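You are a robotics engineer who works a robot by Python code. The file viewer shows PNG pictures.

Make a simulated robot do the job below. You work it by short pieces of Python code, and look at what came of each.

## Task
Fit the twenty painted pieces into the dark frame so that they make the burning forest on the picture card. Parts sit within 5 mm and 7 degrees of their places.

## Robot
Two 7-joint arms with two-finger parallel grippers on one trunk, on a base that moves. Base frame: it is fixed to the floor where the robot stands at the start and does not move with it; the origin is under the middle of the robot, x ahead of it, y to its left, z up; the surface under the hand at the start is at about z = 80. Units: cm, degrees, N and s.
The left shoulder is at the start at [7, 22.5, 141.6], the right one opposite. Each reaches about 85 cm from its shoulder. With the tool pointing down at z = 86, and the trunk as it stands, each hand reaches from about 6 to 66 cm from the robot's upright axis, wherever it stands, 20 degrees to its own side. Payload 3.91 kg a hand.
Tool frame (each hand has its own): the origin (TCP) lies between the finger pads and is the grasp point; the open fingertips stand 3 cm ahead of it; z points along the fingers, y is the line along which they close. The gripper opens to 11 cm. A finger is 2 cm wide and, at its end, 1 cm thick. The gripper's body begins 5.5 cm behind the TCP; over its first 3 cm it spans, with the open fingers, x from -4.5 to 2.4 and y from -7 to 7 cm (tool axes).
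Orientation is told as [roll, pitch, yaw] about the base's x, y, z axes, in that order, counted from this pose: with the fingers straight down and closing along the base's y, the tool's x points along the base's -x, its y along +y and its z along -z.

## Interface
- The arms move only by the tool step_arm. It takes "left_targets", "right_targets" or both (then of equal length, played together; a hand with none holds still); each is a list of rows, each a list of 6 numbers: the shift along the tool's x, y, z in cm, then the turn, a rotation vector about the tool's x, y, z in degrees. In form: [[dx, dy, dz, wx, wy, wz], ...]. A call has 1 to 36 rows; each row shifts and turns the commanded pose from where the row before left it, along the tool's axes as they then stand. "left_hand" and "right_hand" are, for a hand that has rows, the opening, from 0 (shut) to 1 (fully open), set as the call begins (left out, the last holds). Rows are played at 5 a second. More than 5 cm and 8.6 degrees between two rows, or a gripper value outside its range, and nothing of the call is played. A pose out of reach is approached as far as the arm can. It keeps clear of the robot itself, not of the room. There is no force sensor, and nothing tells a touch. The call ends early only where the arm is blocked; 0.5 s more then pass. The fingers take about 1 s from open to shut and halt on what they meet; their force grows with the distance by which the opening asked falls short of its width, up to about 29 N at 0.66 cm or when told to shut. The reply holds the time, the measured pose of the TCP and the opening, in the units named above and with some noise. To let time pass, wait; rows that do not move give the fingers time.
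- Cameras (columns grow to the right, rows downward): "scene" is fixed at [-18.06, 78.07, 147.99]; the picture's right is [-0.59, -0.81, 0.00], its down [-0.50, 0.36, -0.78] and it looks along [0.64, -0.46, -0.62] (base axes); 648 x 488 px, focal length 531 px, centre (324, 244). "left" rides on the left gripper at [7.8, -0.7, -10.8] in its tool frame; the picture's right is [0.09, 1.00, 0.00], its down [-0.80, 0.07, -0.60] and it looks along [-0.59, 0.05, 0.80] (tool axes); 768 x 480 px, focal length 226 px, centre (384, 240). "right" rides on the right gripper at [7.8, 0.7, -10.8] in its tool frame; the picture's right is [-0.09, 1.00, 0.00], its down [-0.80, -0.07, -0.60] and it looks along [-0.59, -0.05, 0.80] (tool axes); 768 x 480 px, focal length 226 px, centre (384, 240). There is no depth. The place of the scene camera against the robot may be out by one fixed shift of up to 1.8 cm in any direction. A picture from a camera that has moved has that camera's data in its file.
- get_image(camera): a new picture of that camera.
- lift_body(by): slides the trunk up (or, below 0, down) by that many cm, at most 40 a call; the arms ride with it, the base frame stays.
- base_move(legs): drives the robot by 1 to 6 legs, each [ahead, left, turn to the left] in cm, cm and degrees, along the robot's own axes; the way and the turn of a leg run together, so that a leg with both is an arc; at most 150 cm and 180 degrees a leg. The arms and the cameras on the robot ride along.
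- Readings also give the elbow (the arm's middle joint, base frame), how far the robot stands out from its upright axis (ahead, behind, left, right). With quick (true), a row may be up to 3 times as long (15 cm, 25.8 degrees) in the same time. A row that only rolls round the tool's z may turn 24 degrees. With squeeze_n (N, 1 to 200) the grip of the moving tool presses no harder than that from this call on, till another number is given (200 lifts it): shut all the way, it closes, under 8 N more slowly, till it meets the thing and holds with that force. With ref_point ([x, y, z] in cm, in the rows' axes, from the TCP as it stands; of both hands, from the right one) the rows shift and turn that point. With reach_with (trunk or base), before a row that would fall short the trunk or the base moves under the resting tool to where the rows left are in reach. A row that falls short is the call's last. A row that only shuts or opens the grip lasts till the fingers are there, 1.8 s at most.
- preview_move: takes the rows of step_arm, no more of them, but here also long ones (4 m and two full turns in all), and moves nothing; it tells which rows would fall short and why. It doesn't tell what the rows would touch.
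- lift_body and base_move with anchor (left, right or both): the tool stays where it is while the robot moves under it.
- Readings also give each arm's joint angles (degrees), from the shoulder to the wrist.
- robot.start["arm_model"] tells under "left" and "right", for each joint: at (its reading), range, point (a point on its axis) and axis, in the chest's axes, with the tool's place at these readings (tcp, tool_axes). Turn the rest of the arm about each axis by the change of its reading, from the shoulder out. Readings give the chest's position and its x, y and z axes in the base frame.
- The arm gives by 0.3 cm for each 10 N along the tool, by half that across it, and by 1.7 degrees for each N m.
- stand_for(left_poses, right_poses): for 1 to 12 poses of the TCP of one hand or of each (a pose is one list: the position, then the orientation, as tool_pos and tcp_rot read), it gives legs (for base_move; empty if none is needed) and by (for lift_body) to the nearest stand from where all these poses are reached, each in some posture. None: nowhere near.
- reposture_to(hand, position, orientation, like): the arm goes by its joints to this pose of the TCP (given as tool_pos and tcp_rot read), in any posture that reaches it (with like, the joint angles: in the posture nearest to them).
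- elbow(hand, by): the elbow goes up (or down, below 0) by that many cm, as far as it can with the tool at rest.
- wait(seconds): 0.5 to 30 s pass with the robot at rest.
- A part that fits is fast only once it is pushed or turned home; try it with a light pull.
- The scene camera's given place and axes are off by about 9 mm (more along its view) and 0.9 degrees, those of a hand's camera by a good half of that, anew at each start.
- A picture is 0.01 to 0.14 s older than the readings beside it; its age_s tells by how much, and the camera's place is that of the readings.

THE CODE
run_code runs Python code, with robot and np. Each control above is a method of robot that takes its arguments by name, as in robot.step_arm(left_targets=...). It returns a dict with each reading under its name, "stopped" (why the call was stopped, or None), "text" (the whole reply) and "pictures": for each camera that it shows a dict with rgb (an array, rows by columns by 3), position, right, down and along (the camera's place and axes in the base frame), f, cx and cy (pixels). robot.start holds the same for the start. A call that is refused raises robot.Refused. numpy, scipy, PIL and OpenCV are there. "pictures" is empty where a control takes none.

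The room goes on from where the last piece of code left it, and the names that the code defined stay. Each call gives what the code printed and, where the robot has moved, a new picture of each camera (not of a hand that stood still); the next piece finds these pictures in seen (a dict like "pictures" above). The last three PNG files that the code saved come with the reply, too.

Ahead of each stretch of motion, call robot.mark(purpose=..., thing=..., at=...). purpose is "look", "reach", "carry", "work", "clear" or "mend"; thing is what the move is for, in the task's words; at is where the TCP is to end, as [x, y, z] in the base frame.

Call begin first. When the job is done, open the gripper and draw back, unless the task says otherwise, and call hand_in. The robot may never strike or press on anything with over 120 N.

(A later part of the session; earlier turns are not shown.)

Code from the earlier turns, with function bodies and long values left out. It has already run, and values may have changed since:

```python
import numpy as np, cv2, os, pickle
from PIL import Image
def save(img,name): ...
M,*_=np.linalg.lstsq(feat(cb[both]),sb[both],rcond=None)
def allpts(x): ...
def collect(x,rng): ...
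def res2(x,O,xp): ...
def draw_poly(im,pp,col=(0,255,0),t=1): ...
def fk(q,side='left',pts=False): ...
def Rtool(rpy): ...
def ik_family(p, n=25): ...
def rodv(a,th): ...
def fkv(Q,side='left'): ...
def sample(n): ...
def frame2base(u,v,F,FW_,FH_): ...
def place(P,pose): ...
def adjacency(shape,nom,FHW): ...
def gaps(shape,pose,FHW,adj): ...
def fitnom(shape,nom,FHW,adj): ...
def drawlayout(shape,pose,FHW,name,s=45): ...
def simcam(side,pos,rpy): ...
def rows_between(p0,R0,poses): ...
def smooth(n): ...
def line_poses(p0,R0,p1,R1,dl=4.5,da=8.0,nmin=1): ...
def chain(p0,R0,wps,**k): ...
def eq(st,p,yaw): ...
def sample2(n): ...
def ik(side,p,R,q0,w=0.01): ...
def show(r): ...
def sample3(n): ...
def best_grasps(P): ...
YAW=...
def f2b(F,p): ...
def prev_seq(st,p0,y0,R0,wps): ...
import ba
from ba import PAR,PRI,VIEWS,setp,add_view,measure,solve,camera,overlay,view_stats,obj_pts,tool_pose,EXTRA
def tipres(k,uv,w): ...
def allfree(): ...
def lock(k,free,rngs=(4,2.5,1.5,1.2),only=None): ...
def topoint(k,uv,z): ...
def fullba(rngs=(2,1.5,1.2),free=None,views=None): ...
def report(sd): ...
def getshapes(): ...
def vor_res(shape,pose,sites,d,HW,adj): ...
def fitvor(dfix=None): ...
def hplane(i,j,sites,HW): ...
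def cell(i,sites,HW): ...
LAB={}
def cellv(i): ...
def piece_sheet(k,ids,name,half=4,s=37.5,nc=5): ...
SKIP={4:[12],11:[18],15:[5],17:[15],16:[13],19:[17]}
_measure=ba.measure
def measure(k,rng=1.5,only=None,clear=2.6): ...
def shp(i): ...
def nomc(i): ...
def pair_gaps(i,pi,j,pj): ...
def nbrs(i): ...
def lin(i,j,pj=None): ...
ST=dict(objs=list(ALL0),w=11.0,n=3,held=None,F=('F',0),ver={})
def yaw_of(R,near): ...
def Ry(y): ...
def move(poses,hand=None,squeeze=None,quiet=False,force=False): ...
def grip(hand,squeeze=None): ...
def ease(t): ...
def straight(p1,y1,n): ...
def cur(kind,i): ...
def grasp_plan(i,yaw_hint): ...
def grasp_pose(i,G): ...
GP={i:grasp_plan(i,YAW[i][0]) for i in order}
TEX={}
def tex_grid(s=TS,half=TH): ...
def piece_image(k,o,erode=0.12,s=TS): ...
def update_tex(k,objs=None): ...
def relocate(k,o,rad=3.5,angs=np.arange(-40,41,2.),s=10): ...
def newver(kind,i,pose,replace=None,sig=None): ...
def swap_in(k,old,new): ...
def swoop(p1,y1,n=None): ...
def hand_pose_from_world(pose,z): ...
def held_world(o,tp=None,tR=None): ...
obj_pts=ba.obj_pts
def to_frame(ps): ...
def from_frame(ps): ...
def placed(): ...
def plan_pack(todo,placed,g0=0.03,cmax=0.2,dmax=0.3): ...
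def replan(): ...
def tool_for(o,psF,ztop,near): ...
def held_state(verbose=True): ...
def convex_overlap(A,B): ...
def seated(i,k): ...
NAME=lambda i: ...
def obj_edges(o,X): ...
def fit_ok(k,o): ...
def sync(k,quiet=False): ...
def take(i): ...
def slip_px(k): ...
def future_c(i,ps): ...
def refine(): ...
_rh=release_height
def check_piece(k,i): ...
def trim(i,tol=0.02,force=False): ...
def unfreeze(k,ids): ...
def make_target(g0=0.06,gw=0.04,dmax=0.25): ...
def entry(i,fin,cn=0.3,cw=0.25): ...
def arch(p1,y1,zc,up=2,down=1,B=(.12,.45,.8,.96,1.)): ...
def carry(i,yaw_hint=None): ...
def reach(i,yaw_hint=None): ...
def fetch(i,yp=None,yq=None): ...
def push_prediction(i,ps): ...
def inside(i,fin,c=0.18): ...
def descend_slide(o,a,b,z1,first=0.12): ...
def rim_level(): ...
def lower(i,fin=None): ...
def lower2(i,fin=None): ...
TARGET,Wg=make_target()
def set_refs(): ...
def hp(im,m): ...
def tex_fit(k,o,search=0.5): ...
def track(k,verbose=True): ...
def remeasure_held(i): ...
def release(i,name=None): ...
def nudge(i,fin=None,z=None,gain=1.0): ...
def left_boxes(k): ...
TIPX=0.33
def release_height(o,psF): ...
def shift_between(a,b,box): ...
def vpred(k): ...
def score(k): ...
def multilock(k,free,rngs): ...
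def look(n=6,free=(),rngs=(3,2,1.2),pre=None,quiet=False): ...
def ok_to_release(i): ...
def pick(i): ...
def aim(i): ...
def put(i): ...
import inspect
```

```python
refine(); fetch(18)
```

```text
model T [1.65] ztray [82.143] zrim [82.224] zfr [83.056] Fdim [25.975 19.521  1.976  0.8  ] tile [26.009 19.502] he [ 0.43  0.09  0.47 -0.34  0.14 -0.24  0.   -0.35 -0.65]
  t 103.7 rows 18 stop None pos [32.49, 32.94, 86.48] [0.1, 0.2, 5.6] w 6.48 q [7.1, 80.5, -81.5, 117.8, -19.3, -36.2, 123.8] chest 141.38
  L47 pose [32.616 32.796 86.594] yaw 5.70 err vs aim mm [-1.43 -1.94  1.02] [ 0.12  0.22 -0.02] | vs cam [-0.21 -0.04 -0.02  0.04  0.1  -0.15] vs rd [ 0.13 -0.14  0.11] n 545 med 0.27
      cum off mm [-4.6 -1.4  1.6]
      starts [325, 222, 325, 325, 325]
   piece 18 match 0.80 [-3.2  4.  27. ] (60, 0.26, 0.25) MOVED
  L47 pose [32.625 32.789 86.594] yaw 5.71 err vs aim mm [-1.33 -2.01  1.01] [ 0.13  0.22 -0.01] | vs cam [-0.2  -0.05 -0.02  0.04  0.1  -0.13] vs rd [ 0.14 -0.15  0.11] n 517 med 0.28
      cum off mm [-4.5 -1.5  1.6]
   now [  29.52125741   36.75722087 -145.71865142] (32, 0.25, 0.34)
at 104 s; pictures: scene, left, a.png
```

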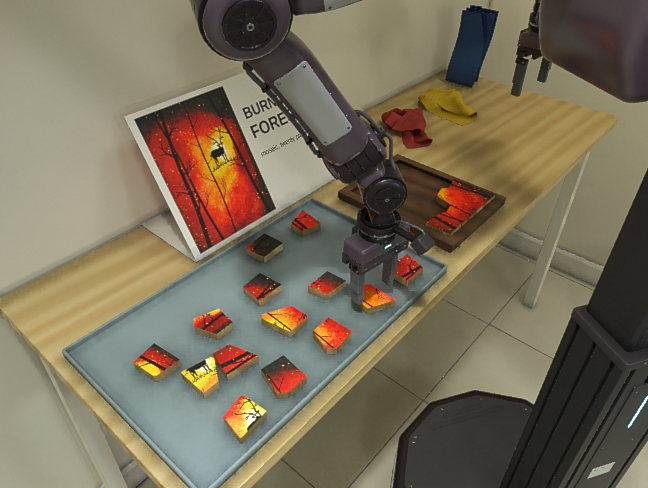

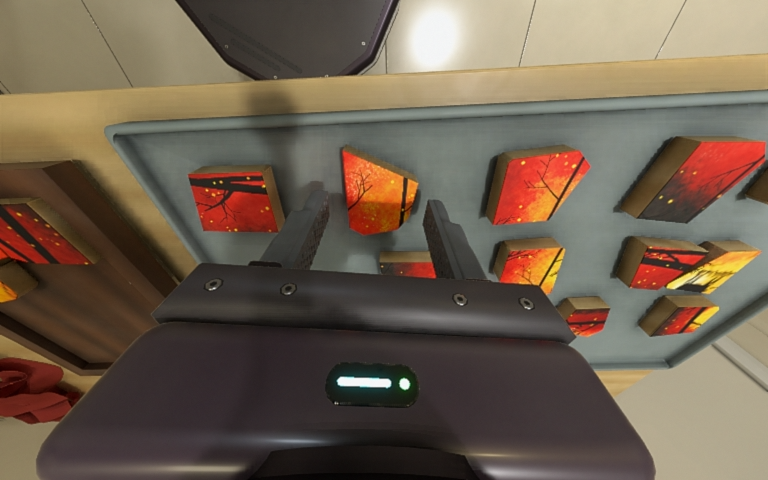

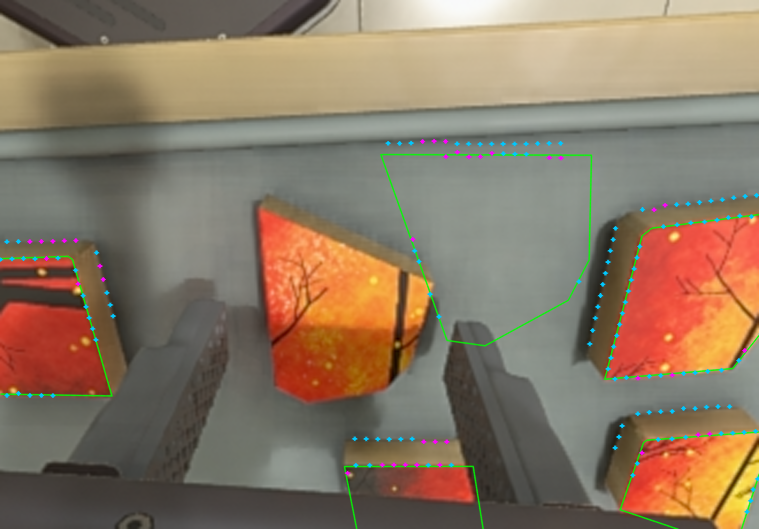

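```python
k=ST['k']; o0=('t',18,0); o1=('t',18,1)
print(TEX[18][2:], )
ST['objs']=[q for q in ST['objs'] if q!=o1]+[o0]; swap_in(k,o1,o0)
lock(k,[('v',k)],(2,1.5,1.2)); sync(k)
print(view_stats(k))
a=overlay(k,(230,60,560,290),3); save(a,'a.png')
print(TEX[18][0].shape, TEX[18][0].dtype)
save(np.hstack([cv2.resize(np.uint8(TEX[j][0]),None,fx=3,fy=3) for j in (18,11,6,10)]),'b.png')
```

```text
(np.float64(11.777846766770109), 'L10')
  L47 pose [32.615 32.796 86.594] yaw 5.70 err vs aim mm [-1.43 -1.94  1.02] [ 0.13  0.22 -0.02] | vs cam [-0.21 -0.04 -0.02  0.04  0.1  -0.14] vs rd [ 0.13 -0.14  0.11] n 544 med 0.27
      cum off mm [-4.6 -1.4  1.6]
{('t', 5, 0): (38, 0.23, 0.18), ('t', 6, 0): (18, 0.37, 0.11), ('t', 10, 0): (38, 0.16, 0.03), ('t', 11, 0): (39, 0.48, 0.26), ('t', 12, 0): (31, 0.28, 0.13), ('t', 13, 0): (19, 0.67, 0.74), ('t', 15, 0): (4, 0.23, 0.25), ('t', 16, 0): (62, 0.3, 0.13), ('t', 17, 0): (69, 0.24, 0.09), ('t', 19, 0): (58, 0.23, 0.12), ('F', 0): (69, 0.23, 0.22), ('f', 1, 4): (1, 0.15, 0.0), ('f', 8, 1): (34, 0.5, 0.24), ('f', 0, 1): (4, 0.31, 0.0), ('t', 18, 0): (60, 0.26, 0.25)}
(184, 184, 3) float32
at 104 s; pictures: a.png
```

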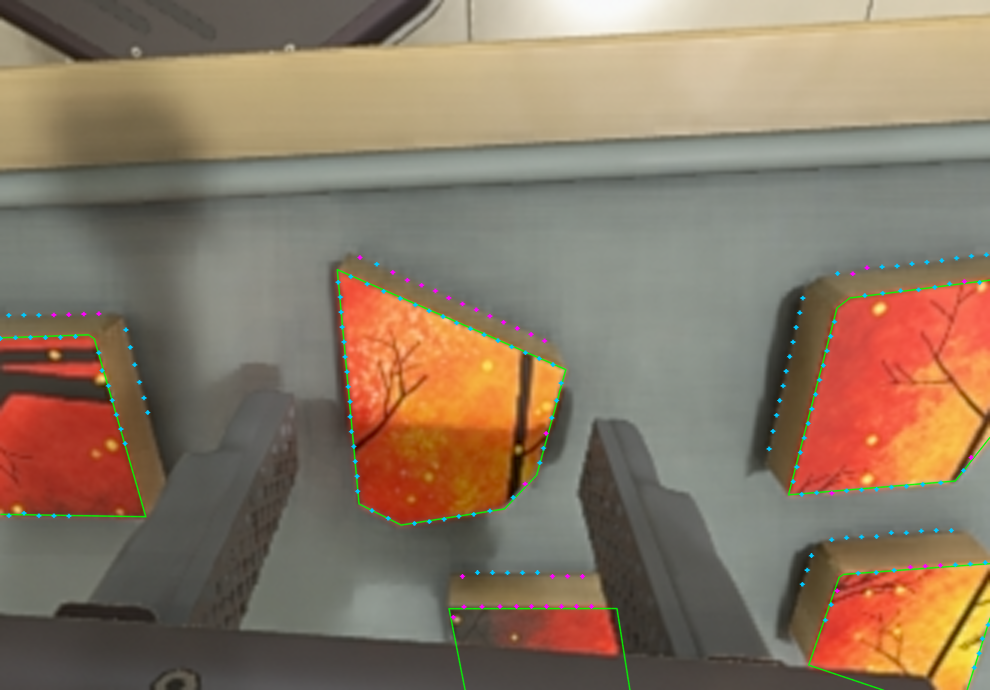

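```python
def check_piece(k,i):
    o=cur('t',i); s=view_stats(k).get(o); p0=PAR[o].copy()
    if s is not None and s[0]>=40 and s[1]<0.35 and s[2]<0.3:
        for _ in range(2): measure(k,1.5); solve(allfree(),iters=2)
        sync(k,True)
        if fit_ok(k,o): print('   piece',i,'edges fit',(PAR[o]-p0).round(2),view_stats(k).get(o)); return False
    sc,ps=relocate(k,o,rad=4.0,angs=np.arange(-30,31,3.))
    d=ps-PAR[o]; moved=np.hypot(*d[:2])>0.3 or abs(d[2])>5
    if not moved:
        for _ in range(2): measure(k,1.5); solve(allfree(),iters=2)
        sync(k,True); moved=not fit_ok(k,o)
    print('   piece',i,'match %.2f'%sc,d.round(2),view_stats(k).get(o),'MOVED' if moved else '')
    if moved:
        o2=newver('t',i,ps,o); swap_in(k,o,o2); lock(k,[('v',k),o2],(3,2,1.5,1.2)); sync(k); print('   now',PAR[o2],view_stats(k).get(o2))
    return moved
print(GP[18]); print(check_piece(ST['k'],18))
k=pick(18); save(overlay(k,(230,60,560,290),2.3),'a.png')
k=carry(18); save(overlay(k,(100,0,700,300),2.5),'b.png')
```

```text
{'ctr': array([-0.01953843, -0.27840742]), 'ang': np.float64(175.09715407183995), 'w': np.float64(4.984350157040009), 'kind': 'edge', 'sl': np.float64(8.863635209239124), 'x0': np.float64(1.3322676295501878e-15)}
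   piece 18 edges fit [ 0.02 -0.    0.03] (59, 0.15, 0.17)
False
  t 104.6 rows 4 stop None pos [32.89, 33.1, 84.75] [-0.2, -0.1, 5.6] w 6.48 q [6.5, 78.2, -81.8, 114.2, -17.3, -35.0, 122.1] chest 141.38
  L48 pose [32.839 32.998 84.924] yaw 5.71 err vs aim mm [0.58 0.12 0.27] [-0.2  -0.11 -0.04] | vs cam [-0.09 -0.09  0.06  0.13 -0.03 -0.1 ] vs rd [-0.05 -0.1   0.17] n 538 med 0.21
      cum off mm [-3.9 -1.3  1.9]
   trim mm [-0.58 -0.12 -0.27] 0.04
  t 106.3 rows 1 stop None pos [32.88, 33.11, 84.79] [-0.5, -0.4, 5.7] w 4.83 q [6.3, 78.4, -81.9, 114.3, -16.6, -34.9, 121.7] chest 141.39
  L49 pose [32.828 33.006 84.958] yaw 5.69 err vs aim mm [-0.11  0.08  0.34] [-0.15 -0.24 -0.02] | vs cam [-0.15 -0.03  0.06  0.01 -0.03 -0.06] vs rd [-0.05 -0.1   0.17] n 533 med 0.23
      cum off mm [-4.  -1.3  2.2]
   gripped: w 4.83 (plan 4.98) true depth 0.52 shift [0.06 0.01 0.02] (52, 0.19, 0.23)
  t 113.6 rows 31 stop None pos [46.95, 3.98, 87.44] [-0.2, -0.1, -171.3] w 4.83 q [51.0, 28.2, -93.0, 88.4, -65.2, -33.2, -9.7] chest 141.42
  L50 pose [47.053  3.945 87.582] yaw -171.34 err vs aim mm [ 3.57  0.78 -2.77] [0.22 0.05 0.16] | vs cam [ 0.16  0.05  0.04  0.08  0.07 -0.12] vs rd [ 0.1  -0.04  0.14] n 241 med 0.09
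      cum off mm [-0.5 -0.5 -0.5]
   held: off nominal mm [7.88 1.91 0.02] top above seat 1.72 tips above tops 1.54 gaps {0: [3.81, 3.95], 14: [8.29, 8.26], 1: [9.42, 9.32], 8: [6.01, 6.0]} 
   slip [-0.   -0.02 -0.15 -0.   -0.2  -0.18] (50, 0.1, 0.04)
   slip px (0.98, [-0.01, -0.02], 0.03) chest [9.73, 6.75, 141.42]
at 114 s; pictures: scene, left, a.png, b.png
```

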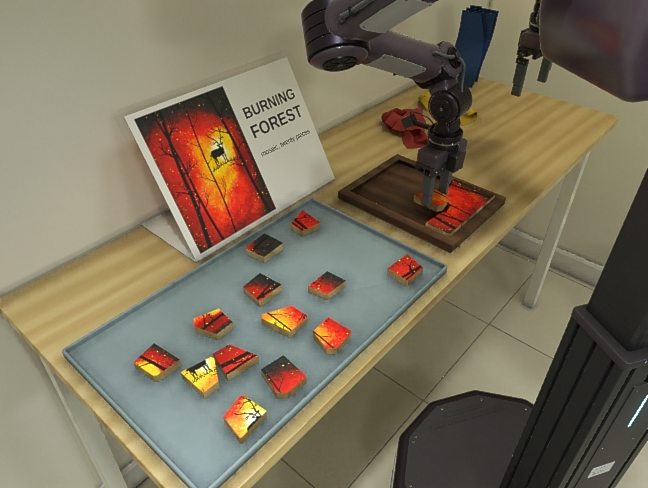

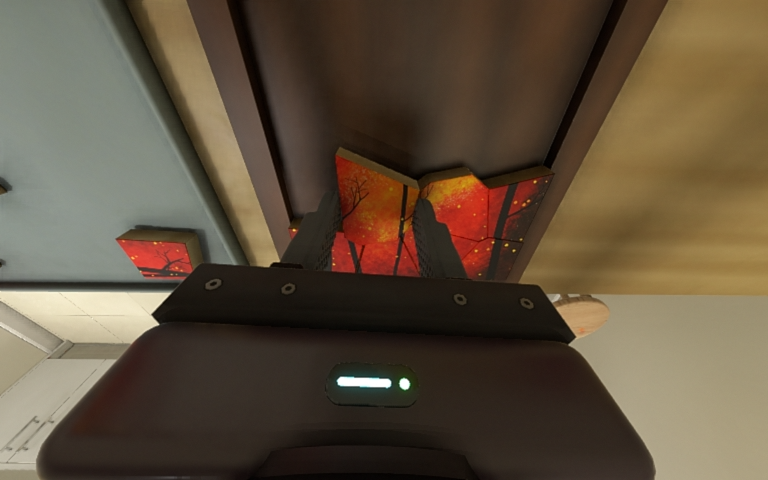

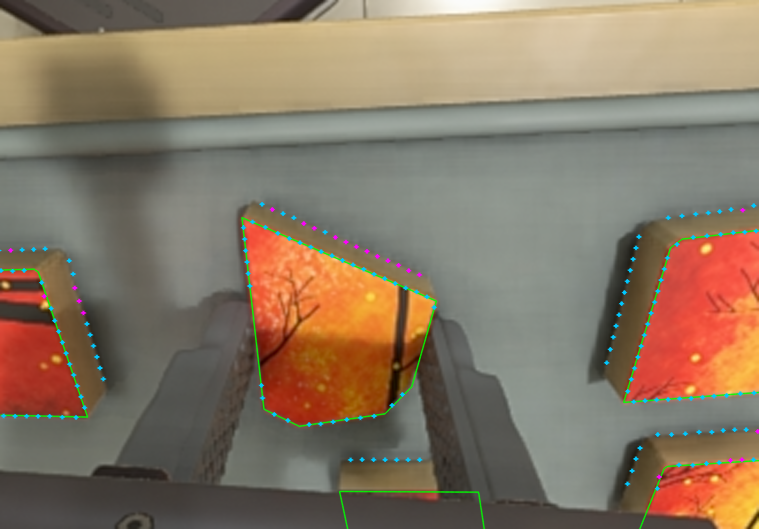

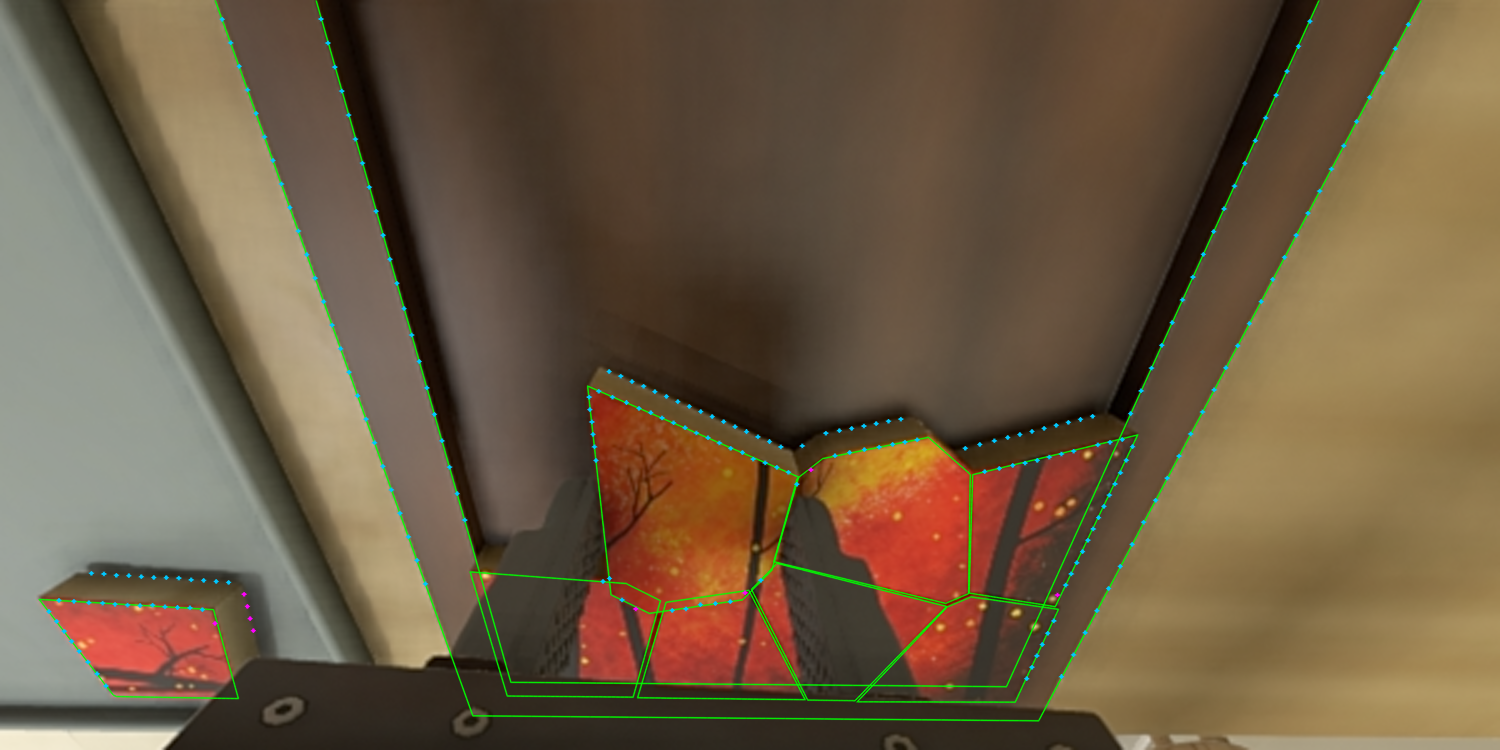

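```python
track(ST['k']); held_state(); k=put(18)
```

```text
paint check 1:[0.6 0.1 0.5]* 8:[0.2 0.1 0.6] 2:[ 0.5 -0.2 -0. ]* 0:[ 0.2  0.  -0.2] 9:[ 0.7  0.1 -0.4]*
   held: off nominal mm [ 7.98  1.93 -0.03] top above seat 1.73 tips above tops 1.54 gaps {0: [3.82, 3.99], 14: [8.36, 8.34], 1: [8.74, 8.91], 8: [6.08, 6.08]} 
   slip [-0.   -0.02 -0.21 -0.   -0.25 -0.19] (52, 0.11, 0.06)
   plan: entry [4.5 2.5 0. ] wall 90.0  drop 0.64 rim level 0.78
  t 115.7 rows 10 stop None pos [46.22, 3.61, 86.44] [-0.2, -0.1, -171.3] w 4.83 q [49.9, 26.9, -93.7, 86.8, -63.5, -33.8, -10.4] chest 141.42
  L51 pose [46.417  3.509 86.481] yaw -171.29 err vs aim mm [ 0.97  0.17 -0.15] [ 0.2   0.07 -0.01] | vs cam [0.11 0.03 0.08 0.05 0.17 0.02] vs rd [ 0.2  -0.1   0.04] n 251 med 0.09
      cum off mm [ 0.6 -0.3 -0.6]
   paint check 8:[0.4 0.1 0.3] 0:[ 0.4 -0.  -0.2] 1:[ 0.1 -0.1 -0.2] 2:[ 0.2 -0.1  0. ] 9:[ 0.2 -0.1  0. ]
   held: off nominal mm [ 0.6  -0.9   0.08] top above seat 0.62 tips above tops 0.44 gaps {0: [-0.09, 0.02], 14: [1.7, 1.65], 1: [0.97, 1.08], 8: [1.36, 1.34]} 
   slip [ 0.   -0.01 -0.13 -0.   -0.33 -0.21] (50, 0.09, 0.02)
   slip px (0.98, [0.01, -0.02], 0.03) chest [9.73, 6.75, 141.42]
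   release ok? True off target [ 0.9  -0.06  0.08] above release height -0.01
  t 116.7 rows 1 stop None pos [46.26, 3.64, 86.43] [-0.2, -0.1, -171.3] w 5.87 q [49.9, 26.9, -93.6, 86.7, -63.5, -33.8, -10.5] chest 141.42
  L52 pose [46.458  3.536 86.477] yaw -171.28 err vs aim mm [ 0.42  0.27 -0.04] [0.02 0.04 0.01] | vs cam [0.11 0.03 0.08 0.05 0.16 0.03] vs rd [ 0.2  -0.1   0.05] n 260 med 0.10
      cum off mm [ 1.  -0.  -0.7]
   paint check 8:[0.3 0.1 0.3] 0:[ 0.4 -0.  -0.2] 1:[ 0.1 -0.1  0.1] 2:[ 0.2 -0.1  0.1] 9:[ 0.2 -0.1 -0.1] 18:[ 0.1 -0.  -0.1]
   SEATED 18 off nominal mm [ 0.64 -0.93  0.08] gaps {0: [-0.12, -0.01], 14: [1.69, 1.64], 1: [1.01, 1.11], 8: [1.41, 1.39]} dz,tilt [-0.12 -0.14 -0.05] +- [0.02 0.69 0.28] (53, 0.1, 0.08)
at 117 s; pictures: scene, left, a.png, b.png
```

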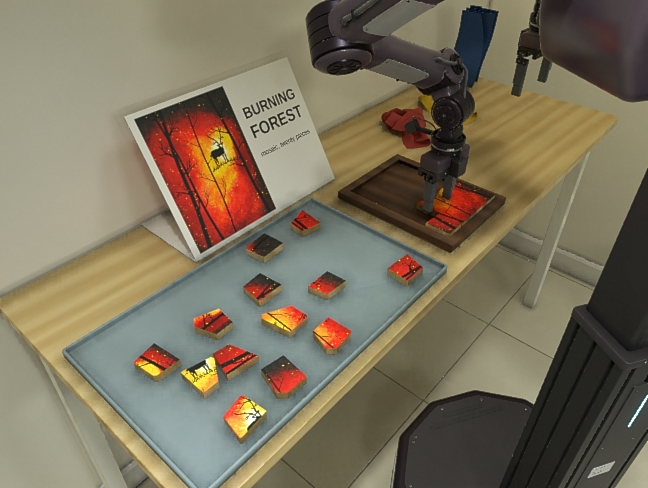

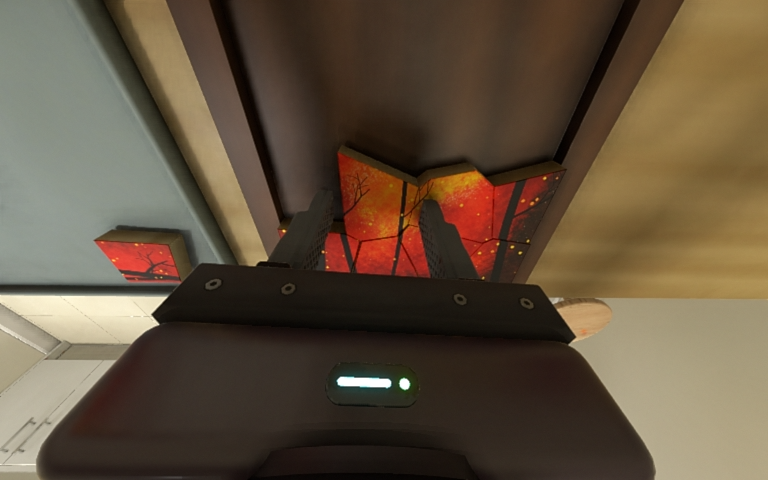

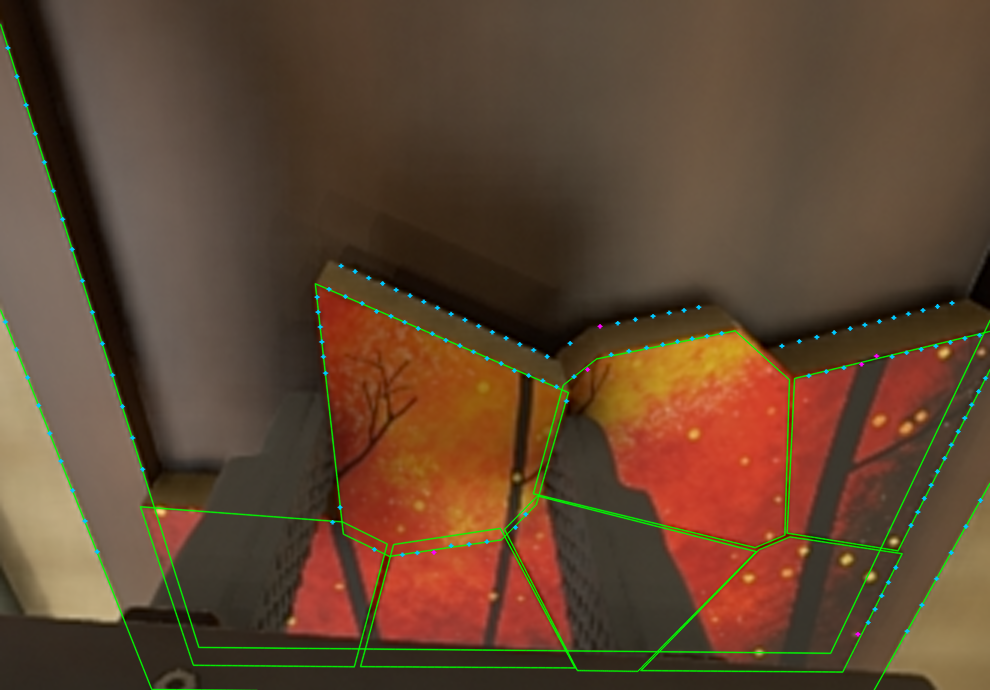

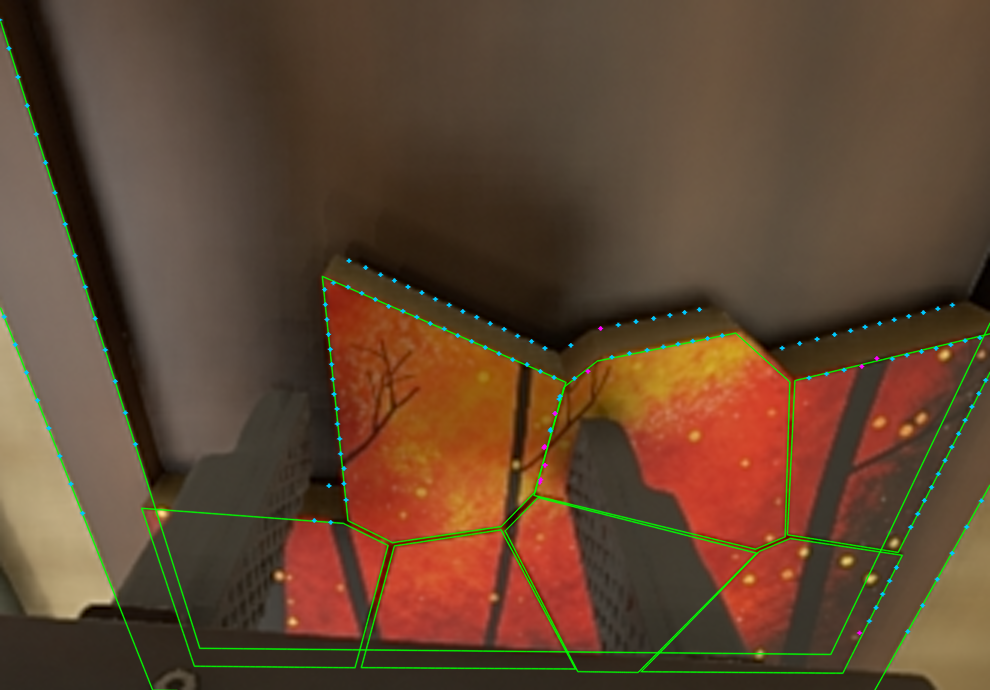

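```python
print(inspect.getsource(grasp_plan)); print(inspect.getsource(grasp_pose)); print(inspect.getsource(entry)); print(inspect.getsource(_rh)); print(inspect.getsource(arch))
import matplotlib
from PIL import Image, ImageDraw
def tray_plot(ids):
    S=14; im=Image.new('RGB',(900,800),'white'); d=ImageDraw.Draw(im)
    X=lambda p:(int((78-p[1])*S),int((66-p[0])*S))
    for o in ST['objs']:
        if o[0]=='t':
            P=obj_pts(o)[:,:2]; n=len(PAR['s',o[1]])//2; d.polygon([X(p) for p in P[:n]],outline='red'); d.text(X(PAR[o][:2]),str(o[1]),fill='black')
    for i in ids:
        g=grasp_plan(i,YAW[i][0]); p,y=grasp_pose(i,g); c,s=np.cos(np.radians(y)),np.sin(np.radians(y)); ex=np.array([c,s]); ey=np.array([-s,c]); w=g['w']+1.5
        for sg in(1,-1):
            d.polygon([X(p[:2]+ex*a+ey*sg*b) for a,b in[(-1,w/2),(1,w/2),(1,w/2+1),(-1,w/2+1)]],outline='blue')
        print(i,{a:(np.round(b,2) if not isinstance(b,str) else b) for a,b in g.items()},round(y,1))
    return np.array(im)
save(tray_plot([11,6,10,12,4,5,15,17,19,3,16,13,7]),'a.png')
```

```text
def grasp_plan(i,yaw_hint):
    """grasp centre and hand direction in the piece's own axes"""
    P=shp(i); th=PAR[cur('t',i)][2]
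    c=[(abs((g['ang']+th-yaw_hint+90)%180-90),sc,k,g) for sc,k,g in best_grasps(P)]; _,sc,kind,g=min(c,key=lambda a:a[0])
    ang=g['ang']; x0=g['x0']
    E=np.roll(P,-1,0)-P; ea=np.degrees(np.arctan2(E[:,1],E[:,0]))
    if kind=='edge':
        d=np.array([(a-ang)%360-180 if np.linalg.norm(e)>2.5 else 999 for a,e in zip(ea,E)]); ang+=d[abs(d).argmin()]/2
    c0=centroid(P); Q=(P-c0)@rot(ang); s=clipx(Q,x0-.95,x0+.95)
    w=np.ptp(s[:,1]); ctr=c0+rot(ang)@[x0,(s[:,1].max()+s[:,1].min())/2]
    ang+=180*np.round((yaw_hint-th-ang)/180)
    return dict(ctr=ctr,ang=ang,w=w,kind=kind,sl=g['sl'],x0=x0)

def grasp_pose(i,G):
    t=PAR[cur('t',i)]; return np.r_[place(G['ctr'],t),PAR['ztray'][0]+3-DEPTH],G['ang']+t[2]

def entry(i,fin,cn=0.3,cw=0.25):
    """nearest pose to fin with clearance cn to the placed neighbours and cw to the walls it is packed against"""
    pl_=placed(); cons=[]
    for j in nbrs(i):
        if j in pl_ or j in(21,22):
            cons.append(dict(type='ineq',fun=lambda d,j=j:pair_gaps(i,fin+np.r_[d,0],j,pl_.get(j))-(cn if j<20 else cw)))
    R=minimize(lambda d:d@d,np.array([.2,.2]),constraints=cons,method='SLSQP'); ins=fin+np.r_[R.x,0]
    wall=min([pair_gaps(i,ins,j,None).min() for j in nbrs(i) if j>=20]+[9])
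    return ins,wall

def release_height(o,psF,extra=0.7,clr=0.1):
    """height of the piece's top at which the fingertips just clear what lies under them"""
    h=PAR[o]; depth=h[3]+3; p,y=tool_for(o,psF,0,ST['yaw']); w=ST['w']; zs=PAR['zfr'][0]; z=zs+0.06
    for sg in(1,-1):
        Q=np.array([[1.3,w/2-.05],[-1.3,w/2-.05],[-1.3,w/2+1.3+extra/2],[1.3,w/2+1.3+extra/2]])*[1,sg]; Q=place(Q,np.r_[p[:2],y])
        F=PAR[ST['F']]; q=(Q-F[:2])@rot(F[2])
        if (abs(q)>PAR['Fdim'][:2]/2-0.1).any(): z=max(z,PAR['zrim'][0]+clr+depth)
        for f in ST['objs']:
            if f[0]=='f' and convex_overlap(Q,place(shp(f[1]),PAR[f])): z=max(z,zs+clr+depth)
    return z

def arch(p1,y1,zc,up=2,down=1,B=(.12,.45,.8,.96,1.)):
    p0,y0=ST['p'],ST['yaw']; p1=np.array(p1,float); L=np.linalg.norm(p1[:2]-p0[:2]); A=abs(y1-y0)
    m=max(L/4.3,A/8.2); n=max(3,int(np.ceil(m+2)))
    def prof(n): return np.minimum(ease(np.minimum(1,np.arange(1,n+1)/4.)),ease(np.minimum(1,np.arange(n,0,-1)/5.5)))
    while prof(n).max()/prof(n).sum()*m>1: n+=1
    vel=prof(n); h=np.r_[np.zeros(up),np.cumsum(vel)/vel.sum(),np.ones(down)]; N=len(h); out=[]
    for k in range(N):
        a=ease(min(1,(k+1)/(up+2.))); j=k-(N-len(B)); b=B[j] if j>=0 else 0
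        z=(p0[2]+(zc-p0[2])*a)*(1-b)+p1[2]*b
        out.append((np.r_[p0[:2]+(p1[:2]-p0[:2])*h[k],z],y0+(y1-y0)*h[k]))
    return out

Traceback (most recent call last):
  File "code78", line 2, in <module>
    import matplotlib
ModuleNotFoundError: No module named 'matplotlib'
at 117 s; pictures: none, as the robot has not moved
```

```python
from PIL import Image, ImageDraw
def tray_plot(ids):
    S=16; im=Image.new('RGB',(1000,800),'white'); d=ImageDraw.Draw(im)
    X=lambda p:(int((76-p[1])*S),int((64-p[0])*S))
    for o in ST['objs']:
        if o[0]=='t':
            P=place(shp(o[1]),PAR[o]); d.polygon([X(p) for p in P],outline='red'); d.text(X(PAR[o][:2]),str(o[1]),fill='black')
    for i in ids:
        g=grasp_plan(i,YAW[i][0]); p,y=grasp_pose(i,g); c,s=np.cos(np.radians(y)),np.sin(np.radians(y)); ex=np.array([c,s]); ey=np.array([-s,c]); w=g['w']+1.5
        for sg in(1,-1):
            d.polygon([X(p[:2]+ex*a+ey*sg*b) for a,b in[(-1,w/2),(1,w/2),(1,w/2+1),(-1,w/2+1)]],outline='blue')
        print(i,{a:(np.round(b,2) if not isinstance(b,str) else b) for a,b in g.items()},round(y,1))
    return np.array(im)
save(tray_plot([11,6,10,12,4,5,15,17,19,3,16,13,7]),'a.png')
```

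```text
11 {'ctr': array([0.02, 0.22]), 'ang': np.float64(-0.26), 'w': np.float64(4.95), 'kind': 'edge', 'sl': np.float64(0.31), 'x0': np.float64(0.0)} -85.3
6 {'ctr': array([0.16, 0.76]), 'ang': np.float64(-73.55), 'w': np.float64(5.18), 'kind': 'vert', 'sl': np.int64(0), 'x0': np.float64(0.7)} -148.6
10 {'ctr': array([-0.52,  1.34]), 'ang': np.float64(-89.34), 'w': np.float64(5.46), 'kind': 'vert', 'sl': np.int64(0), 'x0': np.float64(-1.4)} -88.7
12 {'ctr': array([ 0.38, -0.39]), 'ang': np.float64(66.48), 'w': np.float64(5.44), 'kind': 'vert', 'sl': np.int64(0), 'x0': np.float64(-0.1)} -102.0
4 {'ctr': array([ 0.  , -0.26]), 'ang': np.float64(181.55), 'w': np.float64(5.02), 'kind': 'edge', 'sl': np.float64(3.07), 'x0': np.float64(0.0)} 6.8
5 {'ctr': array([-0.  ,  0.07]), 'ang': np.float64(-180.23), 'w': np.float64(4.51), 'kind': 'edge', 'sl': np.float64(0.42), 'x0': np.float64(0.0)} -159.5
15 {'ctr': array([-0.02,  0.02]), 'ang': np.float64(-86.4), 'w': np.float64(4.63), 'kind': 'edge', 'sl': np.float64(5.87), 'x0': np.float64(0.0)} -68.1
17 {'ctr': array([-0.08,  0.  ]), 'ang': np.float64(95.72), 'w': np.float64(5.17), 'kind': 'edge', 'sl': np.float64(1.43), 'x0': np.float64(0.0)} -72.6
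19 {'ctr': array([ 0.02, -0.07]), 'ang': np.float64(1.57), 'w': np.float64(4.85), 'kind': 'edge', 'sl': np.float64(3.12), 'x0': np.float64(0.0)} -78.7
3 {'ctr': array([-0.04,  0.01]), 'ang': np.float64(-88.17), 'w': np.float64(5.86), 'kind': 'edge', 'sl': np.float64(3.61), 'x0': np.float64(0.0)} -161.0
16 {'ctr': array([0.01, 0.03]), 'ang': np.float64(-86.68), 'w': np.float64(5.97), 'kind': 'edge', 'sl': np.float64(6.56), 'x0': np.float64(0.0)} -83.2
13 {'ctr': array([-0.01,  0.01]), 'ang': np.float64(-86.8), 'w': np.float64(5.25), 'kind': 'edge', 'sl': np.float64(6.39), 'x0': np.float64(0.0)} -158.1
7 {'ctr': array([0.03, 0.08]), 'ang': np.float64(-2.01), 'w': np.float64(5.19), 'kind': 'edge', 'sl': np.float64(3.89), 'x0': np.float64(0.0)} -72.7
at 117 s; pictures: a.png
```

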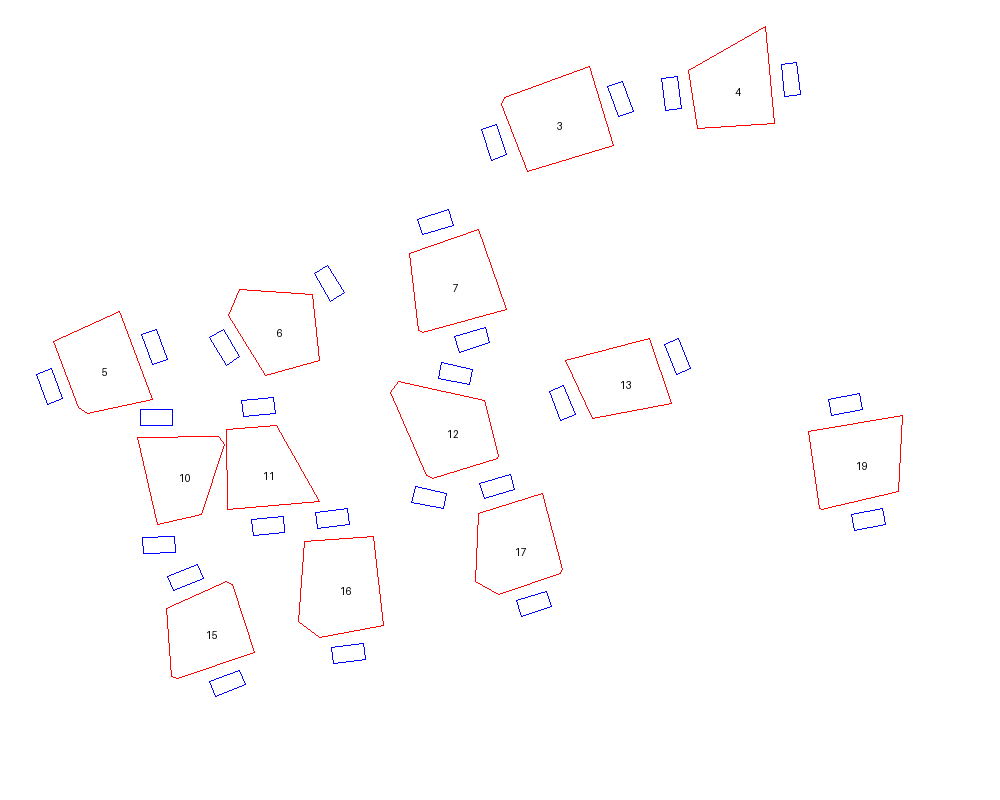

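```python
refine(); fetch(11)
```

```text
model T [1.652] ztray [82.147] zrim [82.228] zfr [83.035] Fdim [25.968 19.518  1.975  0.8  ] tile [26.007 19.507] he [ 0.42  0.08  0.47 -0.34  0.16 -0.25  0.   -0.43 -0.77]
  t 121.0 rows 20 stop None pos [34.59, 59.58, 86.3] [0.0, -0.1, -85.4] w 6.47 q [17.4, 93.2, -105.2, 87.9, -2.1, 5.1, 21.4] chest 141.44
  L53 pose [34.672 59.624 86.293] yaw -85.59 err vs aim mm [-1.61  0.93 -2.03] [ 0.01 -0.09 -0.31] | vs cam [-0.   -0.06 -0.06  0.06 -0.07 -0.09] vs rd [ 0.08  0.04 -0.01] n 281 med 0.21
      cum off mm [-0.5  1.  -2.7]
   piece 11 match 0.80 [0. 0. 0.] (52, 0.33, 0.33) MOVED
  L53 pose [34.677 59.641 86.302] yaw -85.59 err vs aim mm [-1.56  1.1  -1.95] [-0.07 -0.04 -0.3 ] | vs cam [ 0.   -0.04 -0.06 -0.02 -0.03 -0.09] vs rd [0.09 0.06 0.  ] n 278 med 0.14
      cum off mm [-0.5  1.1 -2.7]
   now [ 34.63203484  59.53805157 -84.16893517] (51, 0.37, 0.25)
at 121 s; pictures: scene, left, a.png
```

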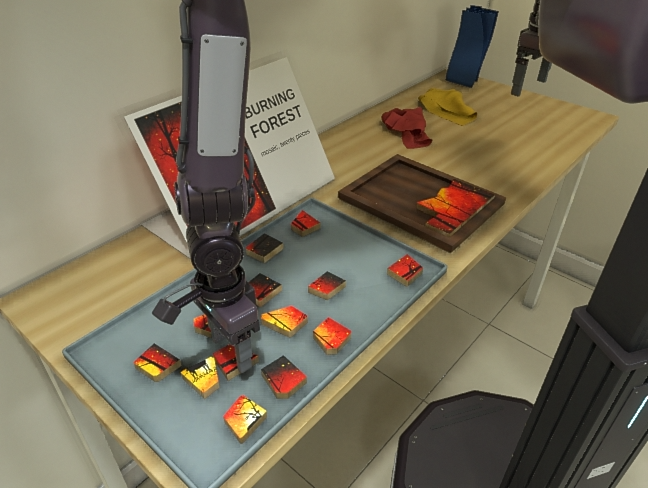

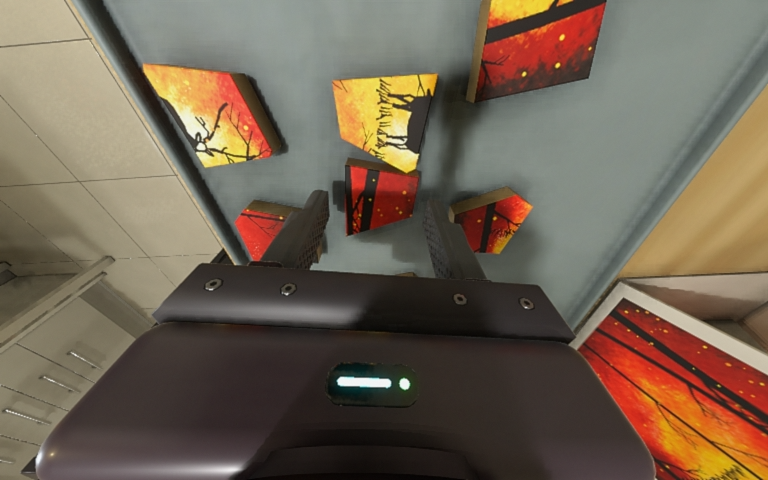

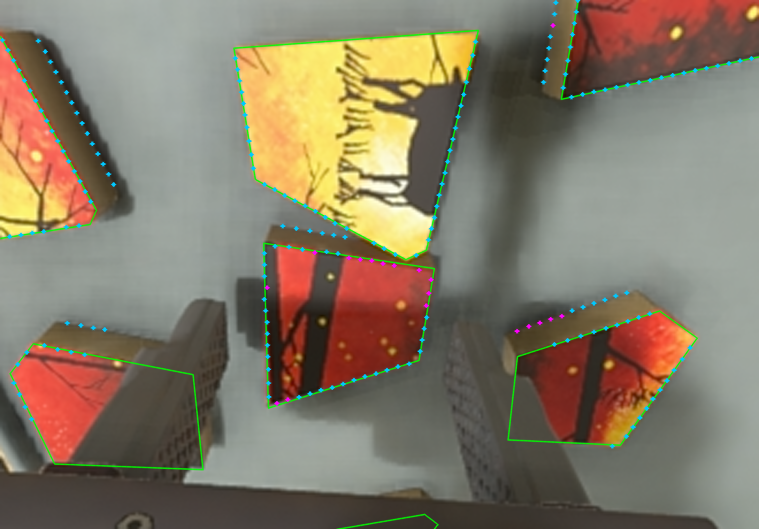

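```python
k=ST['k']; a=overlay(k,(325,140,445,250),8); raw=cv2.resize(VIEWS[k]['rgb'][140:250,325:445].astype(np.uint8),None,fx=8,fy=8,interpolation=cv2.INTER_CUBIC)
save(np.hstack([a,raw]),'a.png'); print(view_stats(k)); print(shp(11), PAR['t',11,0],PAR['t',11,1])
```

```text
{('t', 5, 0): (75, 0.07, 0.03), ('t', 6, 0): (31, 0.13, 0.16), ('t', 10, 0): (41, 0.11, 0.0), ('t', 15, 0): (66, 0.17, 0.0), ('t', 16, 0): (14, 0.36, 0.0), ('t', 11, 1): (51, 0.37, 0.25)}
[[-2.45334387 -2.23027243]
 [-2.04750399  2.69058234]
 [ 1.06379409  2.68646087]
 [ 3.33793886 -2.27686621]] [ 34.61013952  59.53844214 -84.9920165 ] [ 34.63203484  59.53805157 -84.16893517]
at 121 s; pictures: a.png
```

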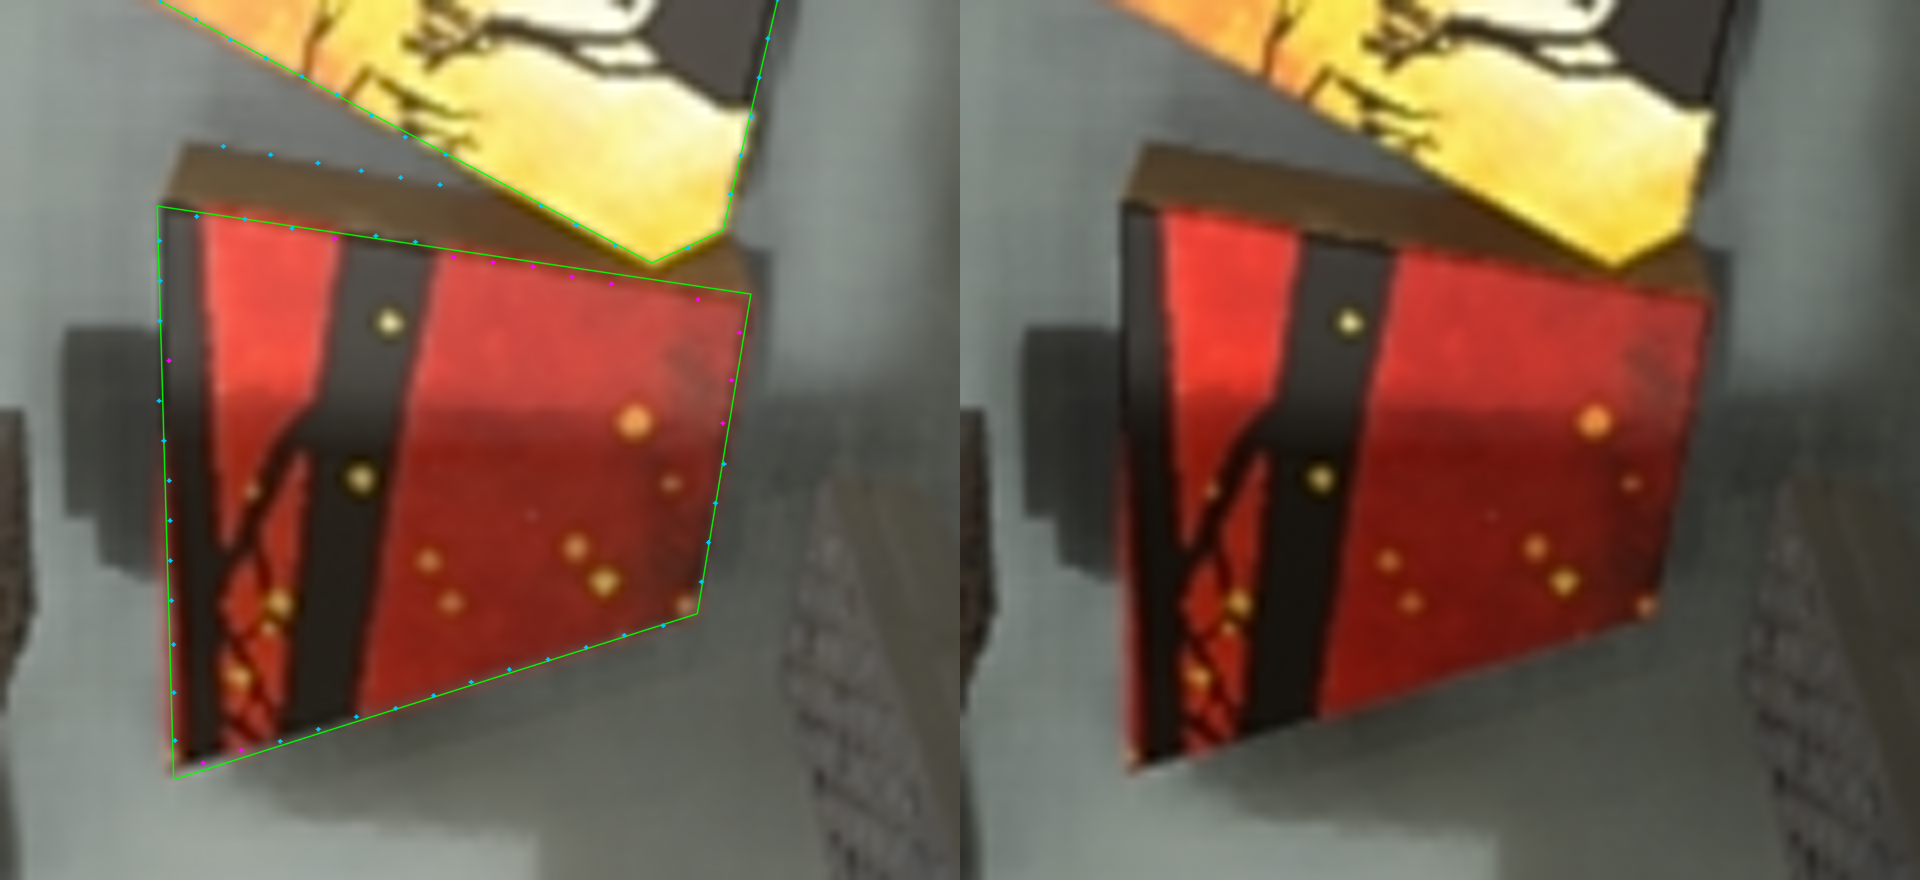

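```python
print(SKIP, LAB[11])
HARD={11:[18]}
def measure(k,rng=1.5,only=None,clear=2.6):
    _measure(k,rng,only,clear)
    v=VIEWS[k]
    for o in list(v['meas']):
        if o[0]=='F' or (o[1] not in SKIP and o[1] not in HARD): continue
        c=camera(k,tool=o[0]=='h'); X=obj_pts(o)
        near=c['f']/np.linalg.norm(X.mean(0)-c['position'])>10
        labs=list(HARD.get(o[1],[]))+([] if near else list(SKIP.get(o[1],[])))
        if not labs: continue
        M=v['meas'][o]; M=M[~np.isin(M[:,0],[LAB[o[1]].index(l) for l in labs])]
        if len(M): v['meas'][o]=M
        else: del v['meas'][o]
k=ST['k']; o0=('t',11,0); o1=('t',11,1)
ST['objs']=[q for q in ST['objs'] if q!=o1]+[o0]; swap_in(k,o1,o0)
print(VIEWS[k]['meas'].keys())
for it in range(3):
    for kk in VIEWS:
        if o0 in VIEWS[kk]['meas'] or kk==k: measure(kk,1.5)
    solve(allfree(),iters=2)
sync(k); print(view_stats(k),PAR[o0]); print(shp(11))
M=VIEWS[k]['meas'][o0]; print(M[:,0], edge_res(camera(k),obj_pts(o0),M).round(1))
save(overlay(k,(325,140,445,250),8),'a.png')
```

```text
{4: [12], 11: [18], 15: [5], 17: [15], 16: [13], 19: [17]} [8, 20, 4, 18]
dict_keys([('t', 5, 0), ('t', 6, 0), ('t', 10, 0), ('t', 15, 0), ('t', 16, 0)])
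  L53 pose [34.684 59.636 86.294] yaw -85.56 err vs aim mm [-1.49  1.05 -2.03] [-0.02 -0.04 -0.28] | vs cam [ 0.01 -0.04 -0.06  0.03 -0.03 -0.07] vs rd [ 0.09  0.06 -0.01] n 267 med 0.14
      cum off mm [-0.4  1.1 -2.7]
{('t', 5, 0): (75, 0.07, 0.03), ('t', 6, 0): (31, 0.13, 0.16), ('t', 10, 0): (41, 0.11, 0.05), ('t', 15, 0): (67, 0.17, 0.01), ('t', 16, 0): (14, 0.2, 0.0), ('t', 11, 0): (39, 0.32, 0.21)} [ 34.60775641  59.54059221 -85.02513704]
[[-2.44946148 -2.22914563]
 [-2.04437624  2.69165839]
 [ 1.06396486  2.68757255]
 [ 3.34323057 -2.28046401]]
Traceback (most recent call last):
  File "code82", line 23, in <module>
    M=VIEWS[k]['meas'][o0]; print(M[:,0], edge_res(camera(k),obj_pts(o0),M).round(1))
                                          ^^^^^^^^
NameError: name 'edge_res' is not defined
at 121 s; pictures: none, as the robot has not moved
```

```python
M=VIEWS[k]['meas'][o0]; r=ba.edge_res(camera(k),obj_pts(o0),M)
for e in np.unique(M[:,0]): print(e, r[M[:,0]==e].round(1))
save(overlay(k,(325,140,445,250),8),'a.png')
```

```text
0.0 [ 1.   0.4  0.5  1.  -0.2 -0.2  0.9  0.7  0.4  0.9  1.   1.1  0.1]
1.0 [ 0.6  0.5  0.6 -0.5 -0.3 -0.3 -0.4]
2.0 [ 0.   0.3  0.2  0.2  0.3  0.1  0.  -0.2  0.2  0.1  0.1  0.4  0.3]
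4.0 [0.1 0.2 0.2 0.3 0.4 0.4]
at 121 s; pictures: a.png
```

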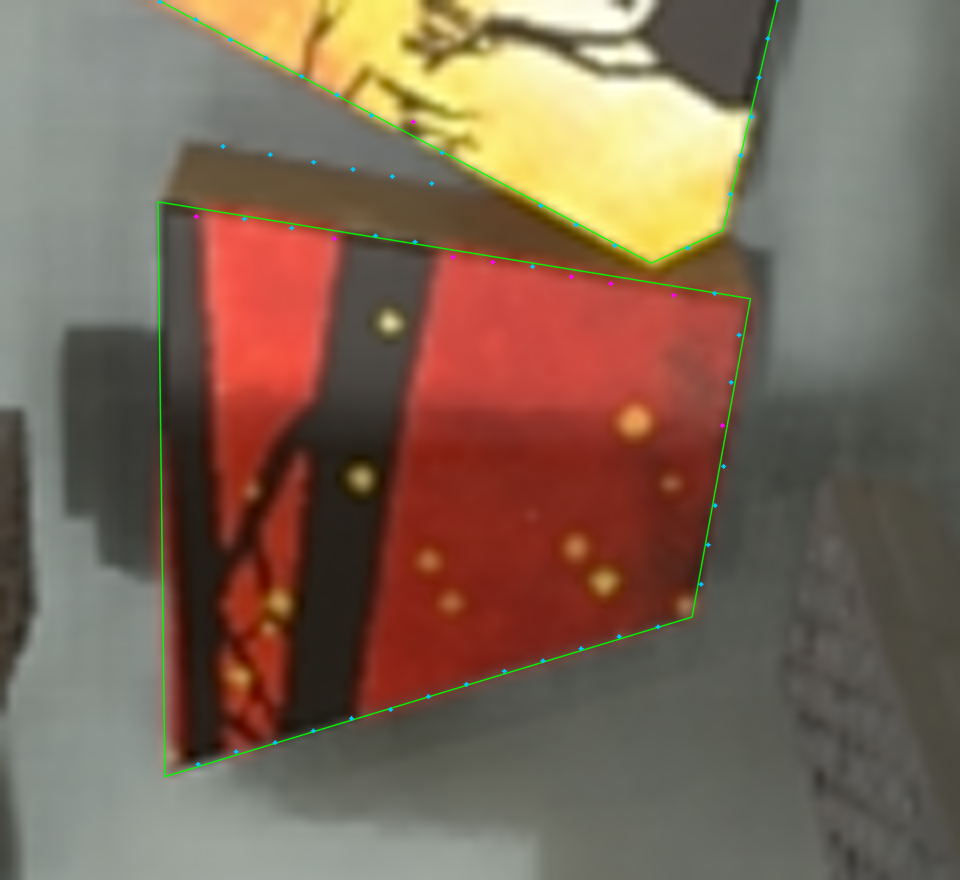

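```python
def fit_ok(k,o):
    s=view_stats(k).get(o); return s is not None and s[0]>=25 and s[1]<0.45 and s[2]<0.4
GP[11]=grasp_plan(11,YAW[11][0])
k=pick(11); save(overlay(k,(230,60,560,290),2.3),'a.png')
k=carry(11); save(overlay(k,(100,0,700,300),2.5),'b.png')
```

```text
t 122.5 rows 4 stop None pos [34.62, 59.5, 84.75] [-0.2, -0.1, -85.0] w 6.47 q [17.0, 90.3, -105.2, 85.0, -1.7, 5.2, 22.7] chest 141.44
  L54 pose [34.904 59.518 84.819] yaw -85.07 err vs aim mm [ 0.76 -0.13 -0.79] [-0.02  0.03  0.25] | vs cam [-0.01  0.04 -0.02  0.08 -0.02 -0.03] vs rd [0.28 0.02 0.07] n 288 med 0.14
      cum off mm [ 0.4  1.  -3.5]
   trim mm [-0.76  0.13  0.79] -0.25
  t 123.9 rows 1 stop None pos [34.59, 59.53, 84.8] [-0.3, -0.2, -85.0] w 4.92 q [17.1, 90.3, -105.1, 85.0, -2.0, 5.6, 22.6] chest 141.44
  L55 pose [34.879 59.547 84.867] yaw -85.06 err vs aim mm [-0.25  0.29  0.48] [-0.17  0.25  0.01] | vs cam [-0.11  0.13 -0.03  0.08 -0.04 -0.03] vs rd [0.29 0.02 0.07] n 296 med 0.14
      cum off mm [ 0.1  1.2 -3.1]
   gripped: w 4.92 (plan 4.95) true depth 0.61 shift [-0.06 -0.01 -0.12] (37, 0.17, 0.11)
  t 128.4 rows 21 stop None pos [45.38, 8.74, 87.79] [-0.2, -0.5, 13.3] w 4.91 q [41.6, 37.5, -83.8, 96.6, -66.0, -39.7, 169.3] chest 141.45
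  L56 pose [45.359  8.567 87.891] yaw 13.30 err vs aim mm [-1.7  -1.89  1.37] [ 0.01 -0.28 -0.3 ] | vs cam [-0.16 -0.09 -0.02  0.07  0.08 -0.03] vs rd [-0.02 -0.17  0.1 ] n 476 med 0.14
      cum off mm [-1.6 -0.6 -1.7]
   held: off nominal mm [0.17 0.55 0.04] top above seat 2.14 tips above tops 1.86 gaps {8: [0.71, 0.83], 20: [0.07, 0.09], 18: [2.57, 2.56]} 
   slip [-0.04  0.1   0.34 -0.   -0.04  0.02] (43, 0.05, 0.02)
   slip px (0.98, [0.01, -0.18], 0.18) chest [9.64, 6.82, 141.45]
at 128 s; pictures: scene, left, a.png, b.png
```

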